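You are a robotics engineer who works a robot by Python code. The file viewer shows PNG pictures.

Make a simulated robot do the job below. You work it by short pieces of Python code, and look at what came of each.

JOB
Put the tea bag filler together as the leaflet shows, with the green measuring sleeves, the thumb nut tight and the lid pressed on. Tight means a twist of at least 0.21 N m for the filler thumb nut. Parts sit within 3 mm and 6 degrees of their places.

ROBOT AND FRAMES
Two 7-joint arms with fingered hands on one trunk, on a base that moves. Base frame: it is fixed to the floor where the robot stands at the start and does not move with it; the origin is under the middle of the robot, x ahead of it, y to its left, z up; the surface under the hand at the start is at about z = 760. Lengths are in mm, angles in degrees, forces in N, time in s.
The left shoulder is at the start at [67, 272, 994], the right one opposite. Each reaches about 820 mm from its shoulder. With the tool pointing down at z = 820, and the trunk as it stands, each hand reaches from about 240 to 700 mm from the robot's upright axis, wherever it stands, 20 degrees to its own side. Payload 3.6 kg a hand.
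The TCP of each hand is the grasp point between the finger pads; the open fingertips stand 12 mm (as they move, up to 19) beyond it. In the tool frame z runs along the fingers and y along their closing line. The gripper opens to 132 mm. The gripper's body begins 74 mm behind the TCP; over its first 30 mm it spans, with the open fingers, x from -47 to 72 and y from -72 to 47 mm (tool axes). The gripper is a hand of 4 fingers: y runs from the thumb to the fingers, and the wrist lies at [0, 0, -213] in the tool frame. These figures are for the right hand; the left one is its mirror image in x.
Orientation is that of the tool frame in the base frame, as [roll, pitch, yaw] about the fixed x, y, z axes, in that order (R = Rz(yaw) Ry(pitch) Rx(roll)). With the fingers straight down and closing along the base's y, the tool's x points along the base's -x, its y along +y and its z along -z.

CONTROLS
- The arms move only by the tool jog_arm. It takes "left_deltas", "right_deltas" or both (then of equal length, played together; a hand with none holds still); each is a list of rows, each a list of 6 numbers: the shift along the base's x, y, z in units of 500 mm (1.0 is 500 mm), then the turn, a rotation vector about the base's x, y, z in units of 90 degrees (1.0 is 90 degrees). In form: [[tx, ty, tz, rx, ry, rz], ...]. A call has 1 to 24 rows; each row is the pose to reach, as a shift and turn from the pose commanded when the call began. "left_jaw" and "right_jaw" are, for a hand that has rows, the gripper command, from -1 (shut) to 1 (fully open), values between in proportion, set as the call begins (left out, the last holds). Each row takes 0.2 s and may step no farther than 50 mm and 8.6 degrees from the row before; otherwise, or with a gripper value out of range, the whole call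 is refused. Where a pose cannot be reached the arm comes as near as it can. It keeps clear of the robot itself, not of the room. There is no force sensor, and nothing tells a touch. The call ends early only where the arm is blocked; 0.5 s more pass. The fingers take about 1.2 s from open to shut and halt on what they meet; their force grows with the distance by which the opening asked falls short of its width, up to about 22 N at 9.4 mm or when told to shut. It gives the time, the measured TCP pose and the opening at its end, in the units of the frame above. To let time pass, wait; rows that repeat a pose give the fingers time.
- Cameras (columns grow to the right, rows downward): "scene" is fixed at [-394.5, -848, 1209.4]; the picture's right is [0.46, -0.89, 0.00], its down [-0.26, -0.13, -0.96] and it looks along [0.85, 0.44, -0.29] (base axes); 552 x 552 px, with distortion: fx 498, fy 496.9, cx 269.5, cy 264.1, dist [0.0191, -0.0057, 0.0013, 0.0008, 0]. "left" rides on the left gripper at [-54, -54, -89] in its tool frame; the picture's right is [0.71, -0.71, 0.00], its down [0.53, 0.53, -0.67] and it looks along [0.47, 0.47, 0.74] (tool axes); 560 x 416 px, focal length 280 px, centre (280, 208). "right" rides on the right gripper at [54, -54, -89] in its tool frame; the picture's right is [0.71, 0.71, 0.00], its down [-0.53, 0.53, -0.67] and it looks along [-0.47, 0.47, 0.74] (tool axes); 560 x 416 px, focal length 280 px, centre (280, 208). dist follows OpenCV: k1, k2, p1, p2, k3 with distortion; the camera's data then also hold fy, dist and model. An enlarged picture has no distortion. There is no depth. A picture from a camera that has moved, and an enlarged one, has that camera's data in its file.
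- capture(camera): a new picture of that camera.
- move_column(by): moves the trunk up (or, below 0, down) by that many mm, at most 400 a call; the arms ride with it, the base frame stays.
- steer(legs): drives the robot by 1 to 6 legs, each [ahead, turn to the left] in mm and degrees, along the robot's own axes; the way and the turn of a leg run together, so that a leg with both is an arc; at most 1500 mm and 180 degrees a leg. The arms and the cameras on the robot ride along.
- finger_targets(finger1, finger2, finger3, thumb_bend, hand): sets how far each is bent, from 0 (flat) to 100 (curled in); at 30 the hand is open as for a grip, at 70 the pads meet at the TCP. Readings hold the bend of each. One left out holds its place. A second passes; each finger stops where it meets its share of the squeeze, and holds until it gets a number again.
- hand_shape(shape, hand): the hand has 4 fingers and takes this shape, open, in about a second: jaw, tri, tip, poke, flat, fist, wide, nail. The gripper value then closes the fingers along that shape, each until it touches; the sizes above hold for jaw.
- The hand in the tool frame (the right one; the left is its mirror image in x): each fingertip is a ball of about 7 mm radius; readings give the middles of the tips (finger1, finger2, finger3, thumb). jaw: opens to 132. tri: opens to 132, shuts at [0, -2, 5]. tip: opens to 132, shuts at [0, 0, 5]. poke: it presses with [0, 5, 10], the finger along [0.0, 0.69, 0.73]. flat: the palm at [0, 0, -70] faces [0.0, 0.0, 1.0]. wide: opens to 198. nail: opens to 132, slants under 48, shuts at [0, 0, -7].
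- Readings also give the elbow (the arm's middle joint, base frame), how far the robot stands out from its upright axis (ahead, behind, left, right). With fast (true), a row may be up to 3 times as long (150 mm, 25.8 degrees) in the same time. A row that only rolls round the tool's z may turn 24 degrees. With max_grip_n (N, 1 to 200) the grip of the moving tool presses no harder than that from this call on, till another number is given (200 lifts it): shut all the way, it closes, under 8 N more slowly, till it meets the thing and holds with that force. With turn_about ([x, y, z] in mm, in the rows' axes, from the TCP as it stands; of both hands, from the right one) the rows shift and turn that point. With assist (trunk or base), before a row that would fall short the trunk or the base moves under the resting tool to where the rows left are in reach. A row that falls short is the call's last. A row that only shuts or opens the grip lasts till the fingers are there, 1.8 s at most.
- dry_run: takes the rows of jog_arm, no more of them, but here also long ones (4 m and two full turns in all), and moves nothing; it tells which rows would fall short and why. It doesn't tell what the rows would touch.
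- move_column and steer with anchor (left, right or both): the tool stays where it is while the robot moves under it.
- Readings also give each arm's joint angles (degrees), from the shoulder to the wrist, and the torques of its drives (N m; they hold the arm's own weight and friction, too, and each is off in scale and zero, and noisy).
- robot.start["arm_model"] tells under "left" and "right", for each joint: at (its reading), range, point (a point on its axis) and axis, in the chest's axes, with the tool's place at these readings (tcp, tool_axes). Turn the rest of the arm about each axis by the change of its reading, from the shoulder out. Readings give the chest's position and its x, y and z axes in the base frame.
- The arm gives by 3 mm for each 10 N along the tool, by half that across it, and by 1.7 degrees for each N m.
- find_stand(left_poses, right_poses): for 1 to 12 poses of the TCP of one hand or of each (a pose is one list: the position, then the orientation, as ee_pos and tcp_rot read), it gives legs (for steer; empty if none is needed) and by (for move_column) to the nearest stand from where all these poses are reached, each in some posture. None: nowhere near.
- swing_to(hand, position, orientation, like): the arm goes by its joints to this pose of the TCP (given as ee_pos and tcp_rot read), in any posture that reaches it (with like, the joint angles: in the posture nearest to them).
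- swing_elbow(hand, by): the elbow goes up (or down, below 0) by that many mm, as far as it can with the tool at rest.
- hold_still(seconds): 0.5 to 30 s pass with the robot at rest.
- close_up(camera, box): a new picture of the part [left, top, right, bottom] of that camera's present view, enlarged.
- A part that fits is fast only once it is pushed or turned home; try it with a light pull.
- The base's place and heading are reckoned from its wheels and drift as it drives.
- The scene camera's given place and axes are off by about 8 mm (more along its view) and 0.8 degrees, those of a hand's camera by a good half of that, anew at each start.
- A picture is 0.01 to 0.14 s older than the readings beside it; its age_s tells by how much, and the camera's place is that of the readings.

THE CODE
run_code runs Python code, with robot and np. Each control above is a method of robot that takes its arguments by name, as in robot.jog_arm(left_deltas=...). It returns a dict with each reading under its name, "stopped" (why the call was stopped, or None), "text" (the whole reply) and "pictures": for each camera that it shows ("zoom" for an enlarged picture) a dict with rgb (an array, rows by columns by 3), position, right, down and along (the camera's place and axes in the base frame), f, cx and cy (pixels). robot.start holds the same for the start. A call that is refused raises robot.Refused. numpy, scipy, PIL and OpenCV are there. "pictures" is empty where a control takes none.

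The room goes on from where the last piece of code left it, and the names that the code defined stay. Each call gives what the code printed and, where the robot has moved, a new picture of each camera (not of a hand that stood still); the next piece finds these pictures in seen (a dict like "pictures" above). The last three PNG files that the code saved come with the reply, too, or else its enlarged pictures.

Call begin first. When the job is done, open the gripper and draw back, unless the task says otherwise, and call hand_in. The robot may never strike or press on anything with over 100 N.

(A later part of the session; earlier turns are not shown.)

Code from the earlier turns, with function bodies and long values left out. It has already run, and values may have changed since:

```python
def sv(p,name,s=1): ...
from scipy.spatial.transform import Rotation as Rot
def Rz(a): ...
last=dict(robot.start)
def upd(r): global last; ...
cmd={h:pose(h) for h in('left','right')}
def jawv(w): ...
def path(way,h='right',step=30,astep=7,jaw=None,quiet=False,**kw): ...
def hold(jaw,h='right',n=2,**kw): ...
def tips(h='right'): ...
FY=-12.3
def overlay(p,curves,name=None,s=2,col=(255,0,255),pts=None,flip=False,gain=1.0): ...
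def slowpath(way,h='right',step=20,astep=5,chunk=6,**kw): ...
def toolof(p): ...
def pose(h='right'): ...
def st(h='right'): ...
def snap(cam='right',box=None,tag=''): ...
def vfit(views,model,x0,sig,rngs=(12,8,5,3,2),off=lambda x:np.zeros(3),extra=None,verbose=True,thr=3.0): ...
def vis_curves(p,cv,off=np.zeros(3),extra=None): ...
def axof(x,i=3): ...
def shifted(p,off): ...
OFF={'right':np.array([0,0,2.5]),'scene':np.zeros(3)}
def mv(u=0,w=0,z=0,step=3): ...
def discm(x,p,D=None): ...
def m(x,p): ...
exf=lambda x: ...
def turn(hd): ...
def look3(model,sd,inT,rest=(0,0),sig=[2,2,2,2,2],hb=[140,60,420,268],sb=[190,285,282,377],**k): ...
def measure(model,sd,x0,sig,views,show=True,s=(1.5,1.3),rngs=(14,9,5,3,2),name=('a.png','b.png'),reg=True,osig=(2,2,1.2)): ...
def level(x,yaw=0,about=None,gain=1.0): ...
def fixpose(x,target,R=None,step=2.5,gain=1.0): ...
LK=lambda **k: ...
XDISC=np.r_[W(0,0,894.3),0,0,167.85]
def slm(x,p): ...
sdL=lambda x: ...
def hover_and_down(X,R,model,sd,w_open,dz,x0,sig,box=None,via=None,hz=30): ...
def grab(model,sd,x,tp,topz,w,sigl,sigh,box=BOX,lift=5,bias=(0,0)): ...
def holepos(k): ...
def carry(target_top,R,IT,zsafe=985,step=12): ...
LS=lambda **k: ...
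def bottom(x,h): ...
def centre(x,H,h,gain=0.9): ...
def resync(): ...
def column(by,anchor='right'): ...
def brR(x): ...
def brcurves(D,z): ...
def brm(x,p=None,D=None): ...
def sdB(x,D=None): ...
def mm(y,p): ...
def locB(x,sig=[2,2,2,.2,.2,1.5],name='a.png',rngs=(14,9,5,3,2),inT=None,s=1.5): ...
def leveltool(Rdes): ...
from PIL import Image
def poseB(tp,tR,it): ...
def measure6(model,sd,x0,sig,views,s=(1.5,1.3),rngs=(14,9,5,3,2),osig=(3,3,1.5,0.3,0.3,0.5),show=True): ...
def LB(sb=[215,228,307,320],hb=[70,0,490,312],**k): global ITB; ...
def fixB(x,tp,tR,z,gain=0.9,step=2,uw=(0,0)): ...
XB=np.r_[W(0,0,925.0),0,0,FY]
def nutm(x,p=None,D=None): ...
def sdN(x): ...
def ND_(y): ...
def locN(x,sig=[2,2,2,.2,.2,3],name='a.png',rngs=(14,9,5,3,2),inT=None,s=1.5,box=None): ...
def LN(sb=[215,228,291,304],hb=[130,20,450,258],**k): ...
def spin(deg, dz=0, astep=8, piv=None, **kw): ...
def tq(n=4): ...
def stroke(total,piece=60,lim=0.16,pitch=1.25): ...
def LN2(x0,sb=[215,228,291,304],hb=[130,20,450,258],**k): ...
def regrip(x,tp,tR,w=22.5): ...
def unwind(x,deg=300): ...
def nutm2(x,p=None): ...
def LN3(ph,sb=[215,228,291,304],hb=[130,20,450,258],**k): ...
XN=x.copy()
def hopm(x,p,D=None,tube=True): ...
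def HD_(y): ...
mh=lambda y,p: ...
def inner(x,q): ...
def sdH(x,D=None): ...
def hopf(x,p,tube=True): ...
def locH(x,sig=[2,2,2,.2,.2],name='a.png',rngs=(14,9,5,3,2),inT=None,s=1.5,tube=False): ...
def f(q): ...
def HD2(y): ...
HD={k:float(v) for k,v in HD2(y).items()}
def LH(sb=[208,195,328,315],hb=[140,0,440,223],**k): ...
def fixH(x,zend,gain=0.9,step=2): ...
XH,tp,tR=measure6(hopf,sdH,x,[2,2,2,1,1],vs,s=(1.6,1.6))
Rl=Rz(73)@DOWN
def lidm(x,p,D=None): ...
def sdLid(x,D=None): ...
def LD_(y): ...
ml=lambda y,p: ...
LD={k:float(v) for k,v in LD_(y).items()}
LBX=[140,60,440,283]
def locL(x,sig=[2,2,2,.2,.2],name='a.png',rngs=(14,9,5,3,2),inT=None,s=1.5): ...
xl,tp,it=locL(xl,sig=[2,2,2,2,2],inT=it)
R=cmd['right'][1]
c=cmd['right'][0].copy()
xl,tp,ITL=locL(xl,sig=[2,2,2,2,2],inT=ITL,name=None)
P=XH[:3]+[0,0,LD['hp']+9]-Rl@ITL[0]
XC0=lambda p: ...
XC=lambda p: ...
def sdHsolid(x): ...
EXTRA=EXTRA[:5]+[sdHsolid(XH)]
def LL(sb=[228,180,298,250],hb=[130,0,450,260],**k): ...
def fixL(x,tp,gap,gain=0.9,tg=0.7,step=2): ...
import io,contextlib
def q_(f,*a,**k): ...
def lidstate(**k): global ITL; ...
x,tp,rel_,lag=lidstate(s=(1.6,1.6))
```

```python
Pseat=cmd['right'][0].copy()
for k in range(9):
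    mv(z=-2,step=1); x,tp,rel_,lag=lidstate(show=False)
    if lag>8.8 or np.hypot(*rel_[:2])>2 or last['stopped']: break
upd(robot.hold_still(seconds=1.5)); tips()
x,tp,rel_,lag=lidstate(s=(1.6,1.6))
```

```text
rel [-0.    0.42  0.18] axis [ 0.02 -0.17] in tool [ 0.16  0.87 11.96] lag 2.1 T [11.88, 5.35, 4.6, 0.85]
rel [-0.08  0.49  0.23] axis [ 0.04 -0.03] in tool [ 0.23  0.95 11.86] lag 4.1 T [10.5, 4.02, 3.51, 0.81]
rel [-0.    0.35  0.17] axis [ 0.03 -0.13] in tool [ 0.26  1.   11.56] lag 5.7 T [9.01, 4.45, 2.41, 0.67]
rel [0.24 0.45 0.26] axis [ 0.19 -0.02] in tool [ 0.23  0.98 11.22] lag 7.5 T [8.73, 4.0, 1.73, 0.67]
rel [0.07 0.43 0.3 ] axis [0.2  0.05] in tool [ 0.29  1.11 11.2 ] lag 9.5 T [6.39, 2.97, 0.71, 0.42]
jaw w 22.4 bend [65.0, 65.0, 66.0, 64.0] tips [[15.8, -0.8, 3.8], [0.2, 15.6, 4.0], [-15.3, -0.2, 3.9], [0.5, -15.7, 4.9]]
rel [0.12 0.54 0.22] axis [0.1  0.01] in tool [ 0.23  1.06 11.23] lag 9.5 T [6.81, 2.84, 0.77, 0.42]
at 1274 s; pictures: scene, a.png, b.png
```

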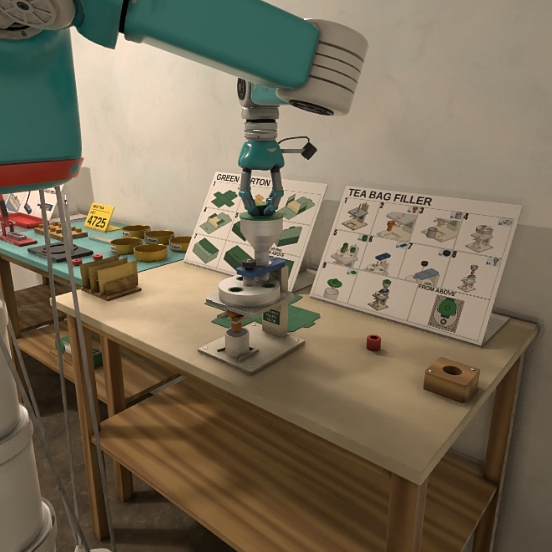

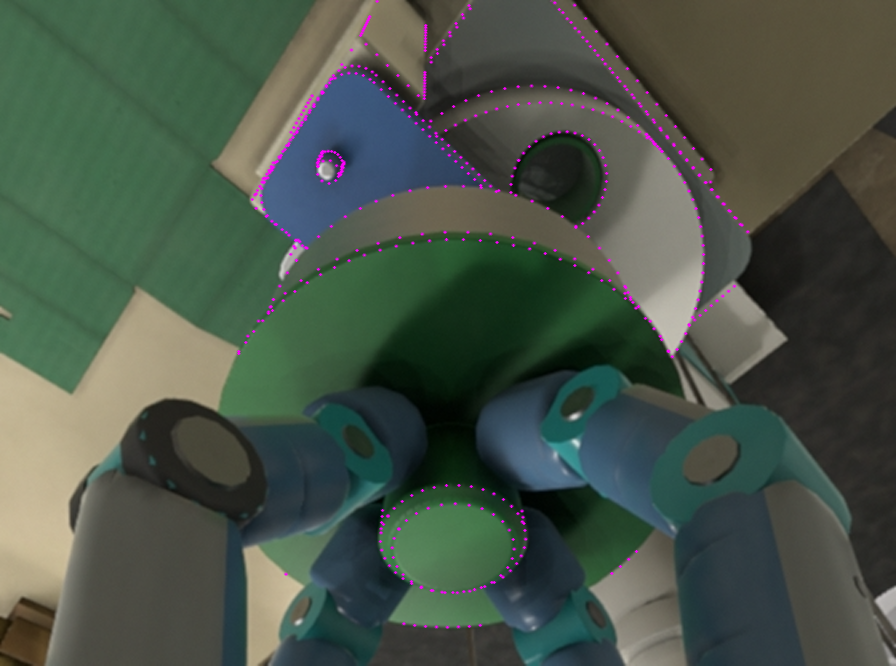

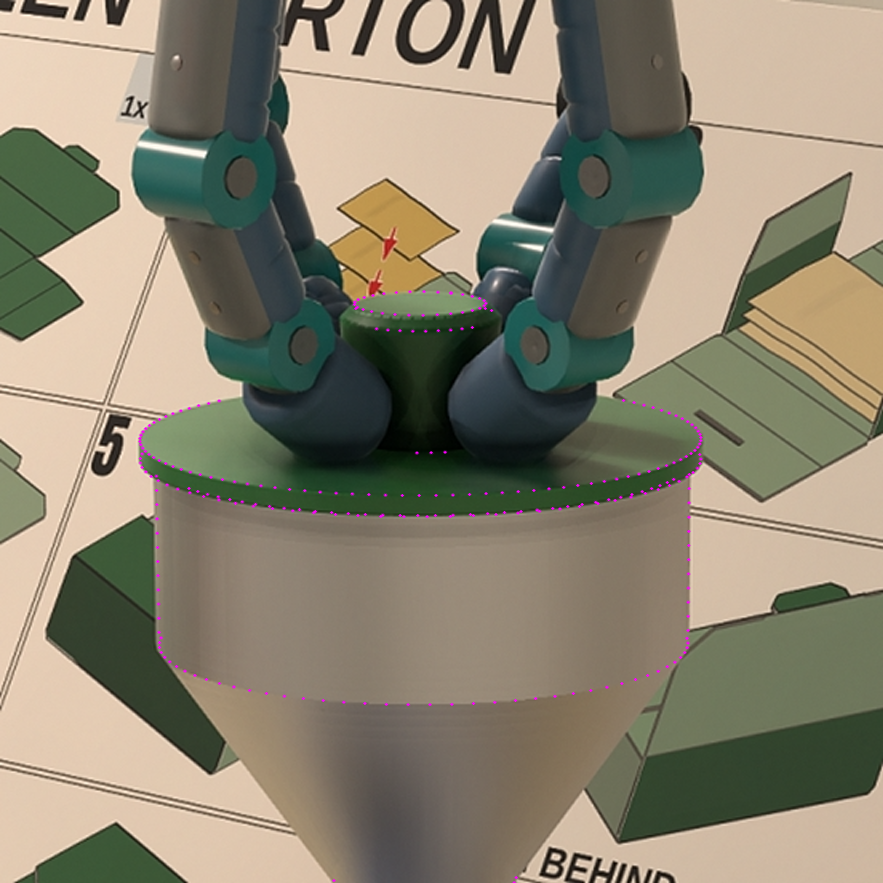

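```python
R=cmd['right'][1]
path([(Pseat,R)],step=2,quiet=True); x,tp,rel_,lag=lidstate(show=False)
s0=snap('scene',[222,195,312,285])
path([(Pseat+[0,0,3.5],R)],step=0.9,quiet=True); upd(robot.hold_still(seconds=0.5)); x,tp,rel_,lag=lidstate(show=False)
s1=snap('scene',[222,195,312,285])
ss=shifted(s1,OFF['scene']); ss['tcpR']=toolof(shifted(snap('right',LBX),OFF['right']))
xh2=vfit([ss],hopm,XH,[.5,.5,4,.5,.5],rngs=(20,14,9,5,3,2),extra=lambda x:[sdHsolid(x),sdLid(np.r_[x[:3]+[0,0,3.3],0,0])]+EXTRA[:5]); print('hopper moved',xh2[:3]-XH[:3])
Image.fromarray(np.hstack([s0['rgb'],s1['rgb']])).resize((1656,828)).save('a.png')
```

```text
rel [0.03 0.03 0.5 ] axis [ 0.11 -0.19] in tool [-0.    0.76 11.75] lag 0.3 T [13.43, 5.11, 5.45, 1.0]
rel [-0.35  0.33  3.59] axis [0.19 0.36] in tool [ 0.18  0.74 11.66] lag -0.3 T [14.2, 5.04, 5.67, 1.12]
vfit [ 404.3  -419.97 1023.83    0.27    0.37] inl 147/157 med 0.24
hopper moved [-5.6  -2.55  4.65]
at 1277 s; pictures: scene, right, a.png
```

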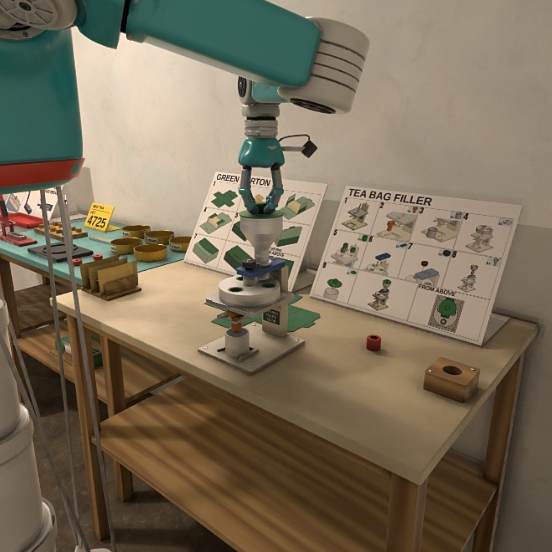

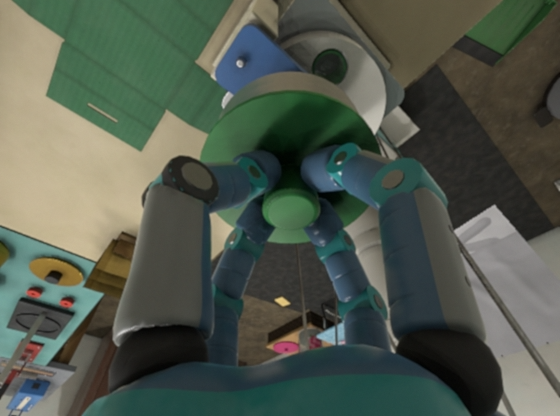

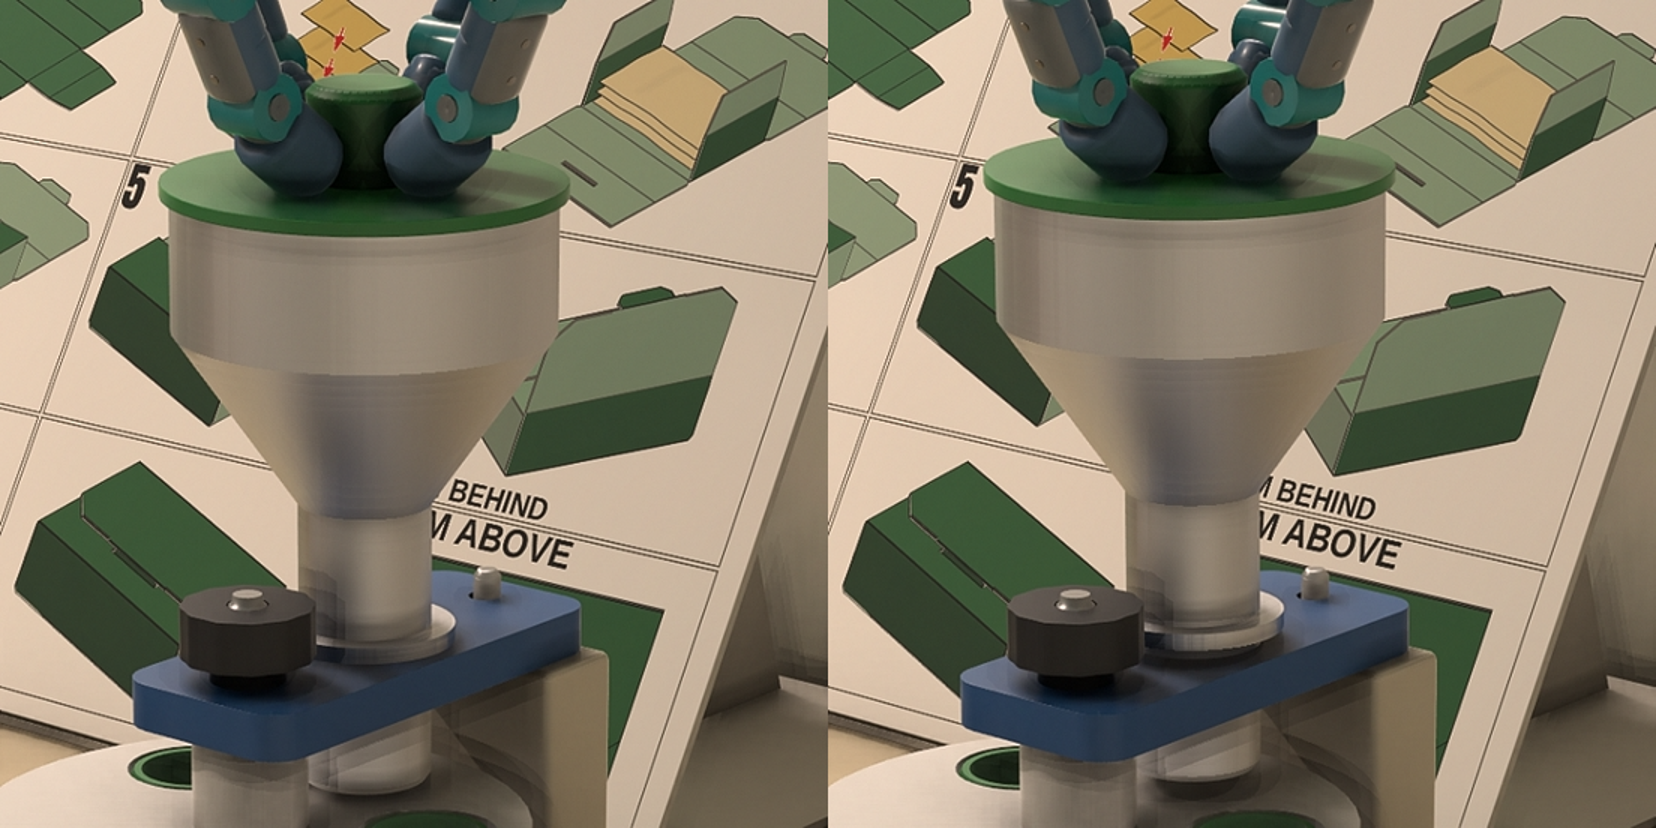

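```python
path([(Pseat,R)],step=1,quiet=True); path([(Pseat-[0,0,7],R)],step=1.2,quiet=True); x,tp,rel_,lag=lidstate(show=False)
path([(Pseat,R)],step=2,quiet=True); x,tp,rel_,lag=lidstate(show=False)
hold(jawv(48)); upd(robot.hold_still(seconds=0.7)); tips()
mv(z=8,step=2); mv(z=50,step=8); st()
vs=[snap('right',[130,0,450,238]),snap('scene',[212,195,332,315])]
XL,tp,tR=measure6(lidm,sdLid,np.r_[XH[:3]+[0,0,3.3],0,0],[2,2,2,1,1],vs,s=(1.6,1.7)); print(Rz(-FY)@(XL[:3]-XH[:3])-[0,0,LD['t']])
```

```text
rel [0.06 0.36 0.6 ] axis [0.3  0.48] in tool [ 0.42  0.83 11.16] lag 6.8 T [8.45, 3.69, 2.04, 0.58]
rel [0.23 0.4  0.66] axis [0.38 0.46] in tool [ 0.35  0.65 11.43] lag 0.1 T [13.94, 5.16, 5.43, 1.85]
jaw w 48.3 bend [56.0, 55.0, 55.0, 55.0] tips [[29.9, 0.2, 4.7], [0.0, 30.8, 4.8], [-30.9, -0.1, 5.1], [0.2, -29.9, 4.7]]
right t 1285.9 world [ 410.44 -415.93 1095.5 ] local [  37.19    1.68 1095.5 ] rpy [ 179.5    -0.2  -106.97] w 48.6 q [66.0, 45.7, -59.2, 98.3, -100.7, 95.7, 67.1] stop None
part local [  36.19    2.24 1014.26] axis [-0.17  0.97] rest [] inl 374/477 off [-0.06 -1.11  9.98] [ 0.72 -0.09  0.38] 
   tool local [  37.16    4.72 1083.81] in tool [ 1.4   0.32 69.58]
[-0.78  2.13 -8.01]
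at 1286 s; pictures: scene, right, a.png, b.png
```

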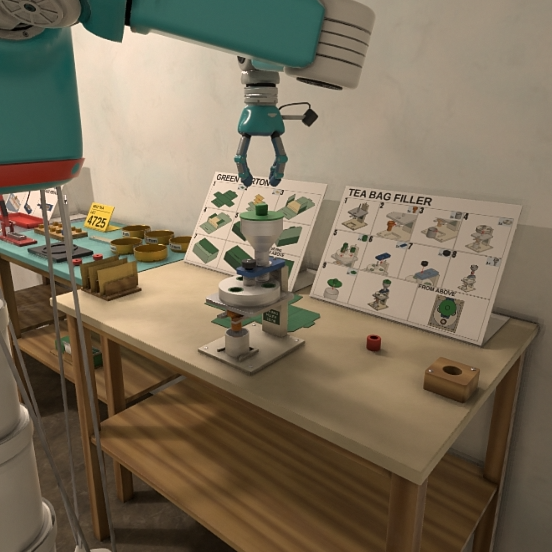

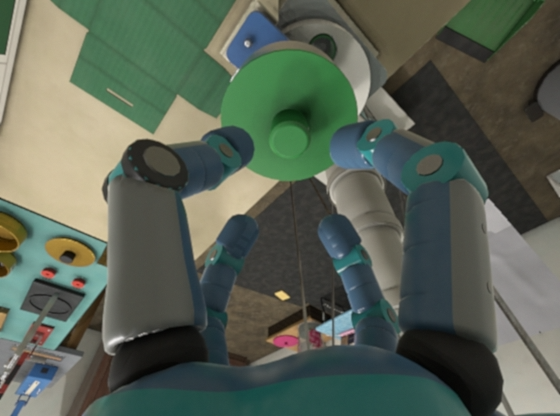

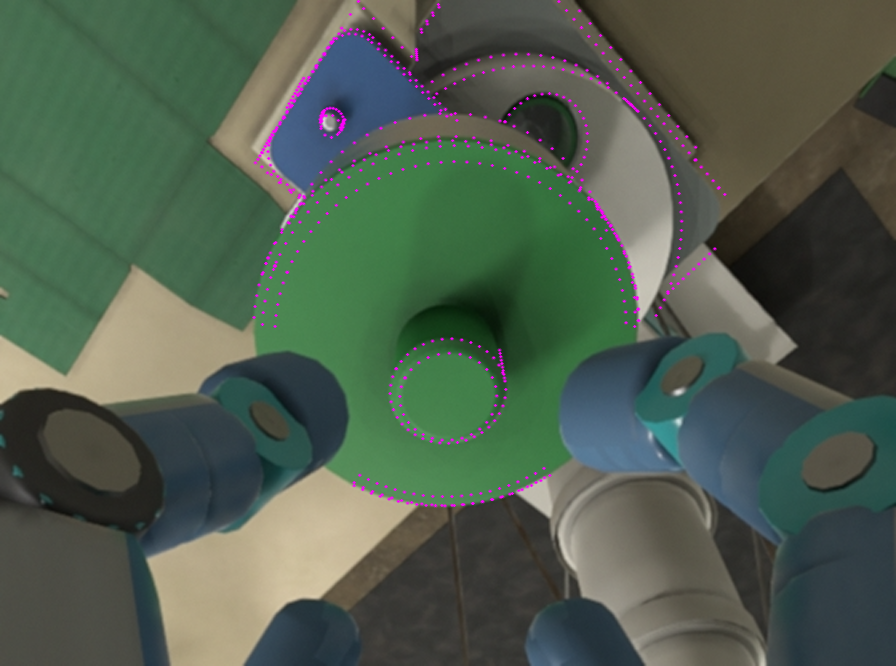

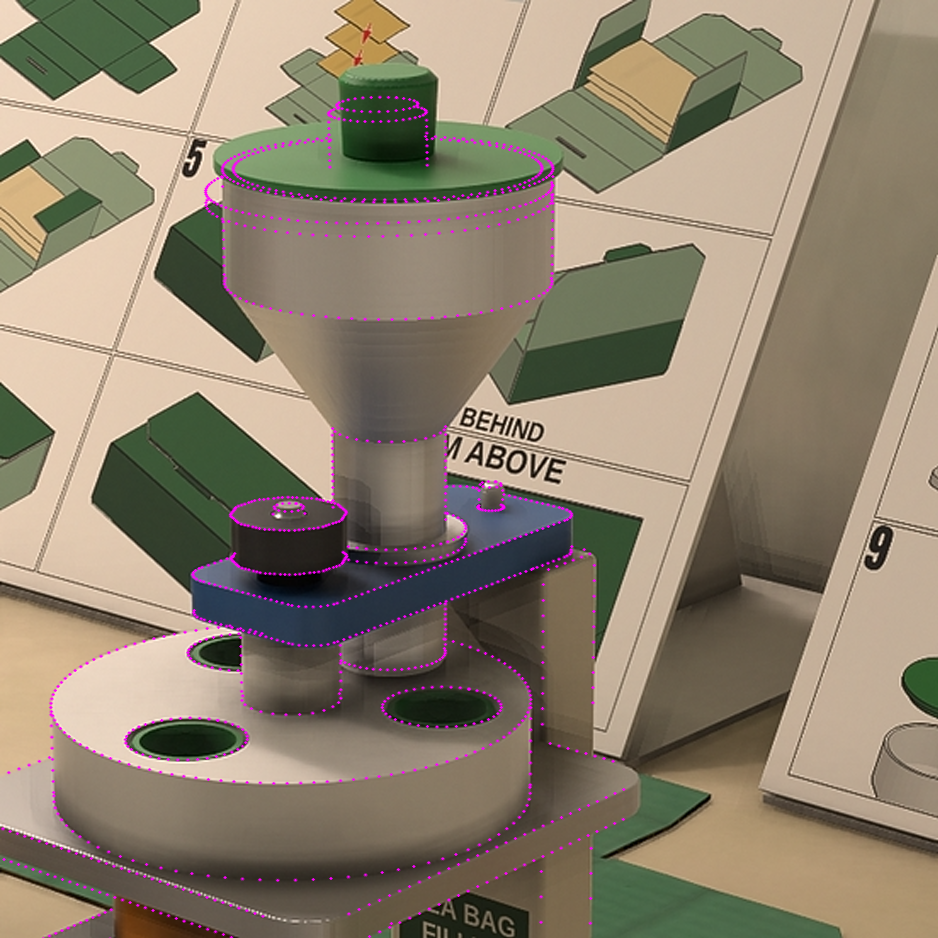

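```python
OFF['right']=np.array([0,0,2.5])
R=cmd['right'][1]; c=cmd['right'][0].copy()
slowpath([(c+[0,0,15],R),(np.array([300,-640,1110.]),R)],step=12,jaw=1.0); upd(robot.hold_still(seconds=3)); st()
s1=shifted(snap('scene',[212,190,332,310]),OFF['scene']); s1.pop('tips',None)
XL0=np.r_[XH[:3]+[0,0,LD['t']+0.2],XH[3:5]]
overlay(s1,vis_curves(s1,lidm(XL0,s1)+XC(s1),extra=EXTRA+[sdLid(XL0)]),'a.png',s=1.7)
s2=shifted(snap('scene',[190,275,300,385]),OFF['scene']); s2.pop('tips',None); sv(s2,'b.png',1.7)
sv(snap('scene',[60,150,552,500]),'c.png',2.2)
```

```text
right t 1291.9 world [ 299.17 -641.9  1114.  ] local [ -23.39 -242.8  1114.  ] rpy [ 179.4    -0.2  -106.97] w 131.7 q [47.5, 84.5, -48.8, 108.0, -89.9, 86.1, 39.1] stop None
right t 1294.9 world [ 299.07 -641.5  1114.5 ] local [ -23.57 -242.44 1114.5 ] rpy [ 179.4    -0.2  -106.97] w 131.7 q [47.5, 84.5, -48.8, 108.1, -89.9, 86.2, 39.2] stop None
at 1295 s; pictures: scene, right, a.png, b.png, c.png
```

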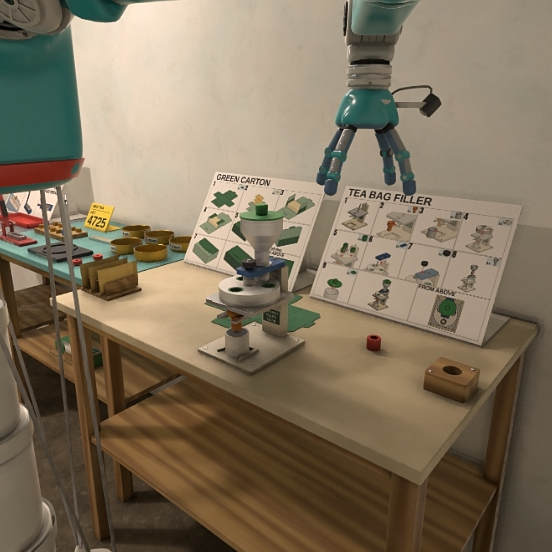

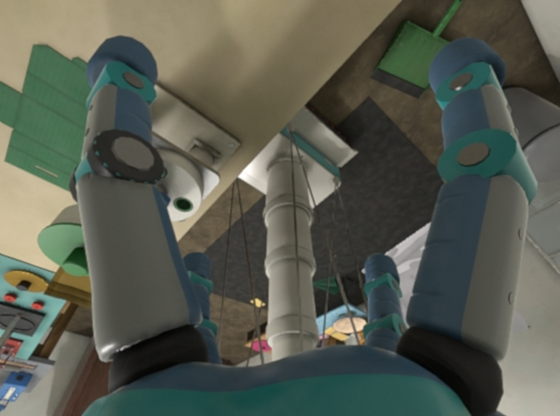

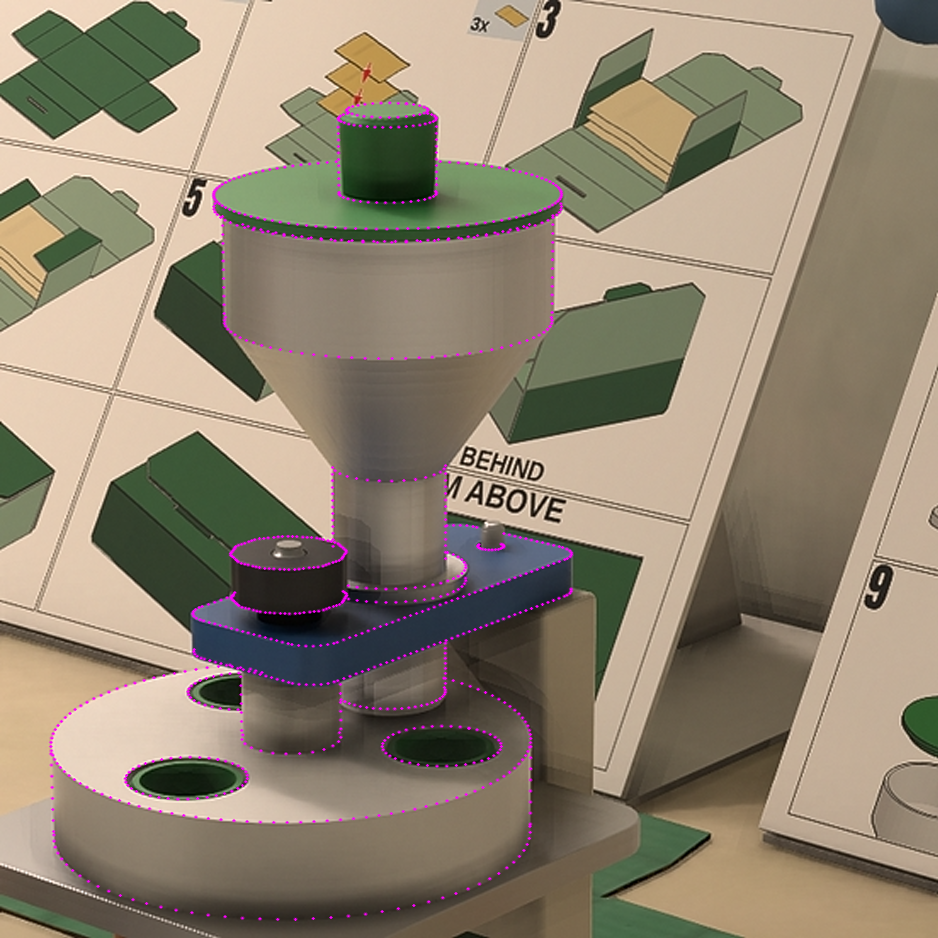

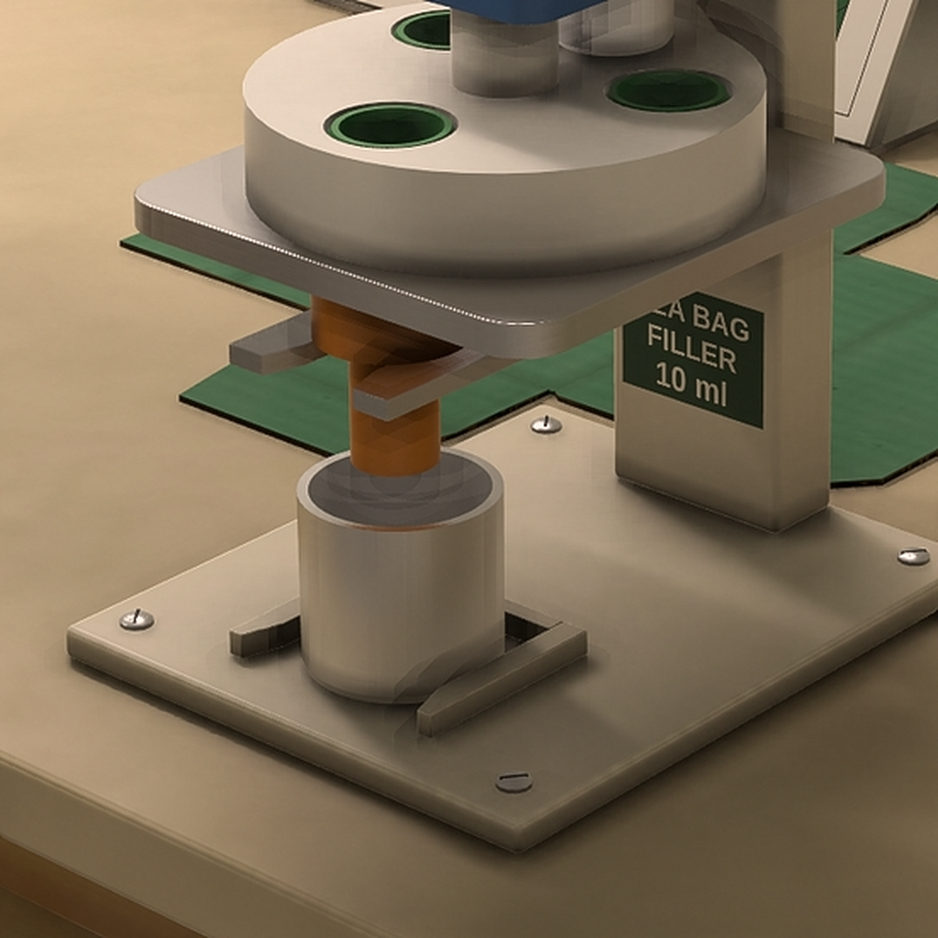

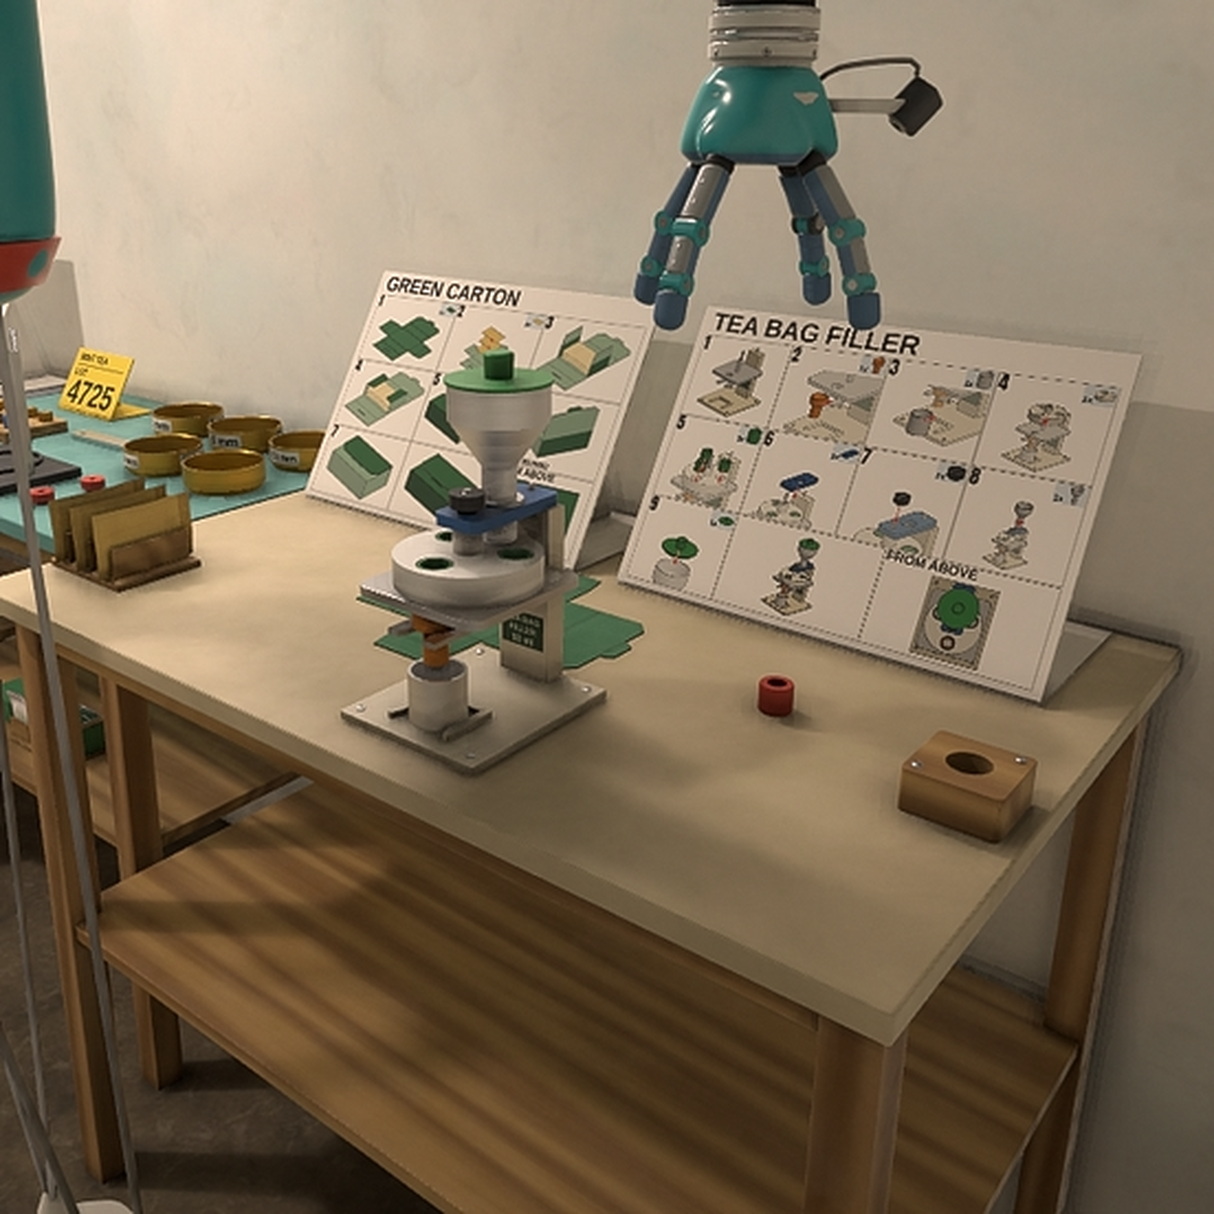

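Request:
hand_in()

```text
Handed in.
```

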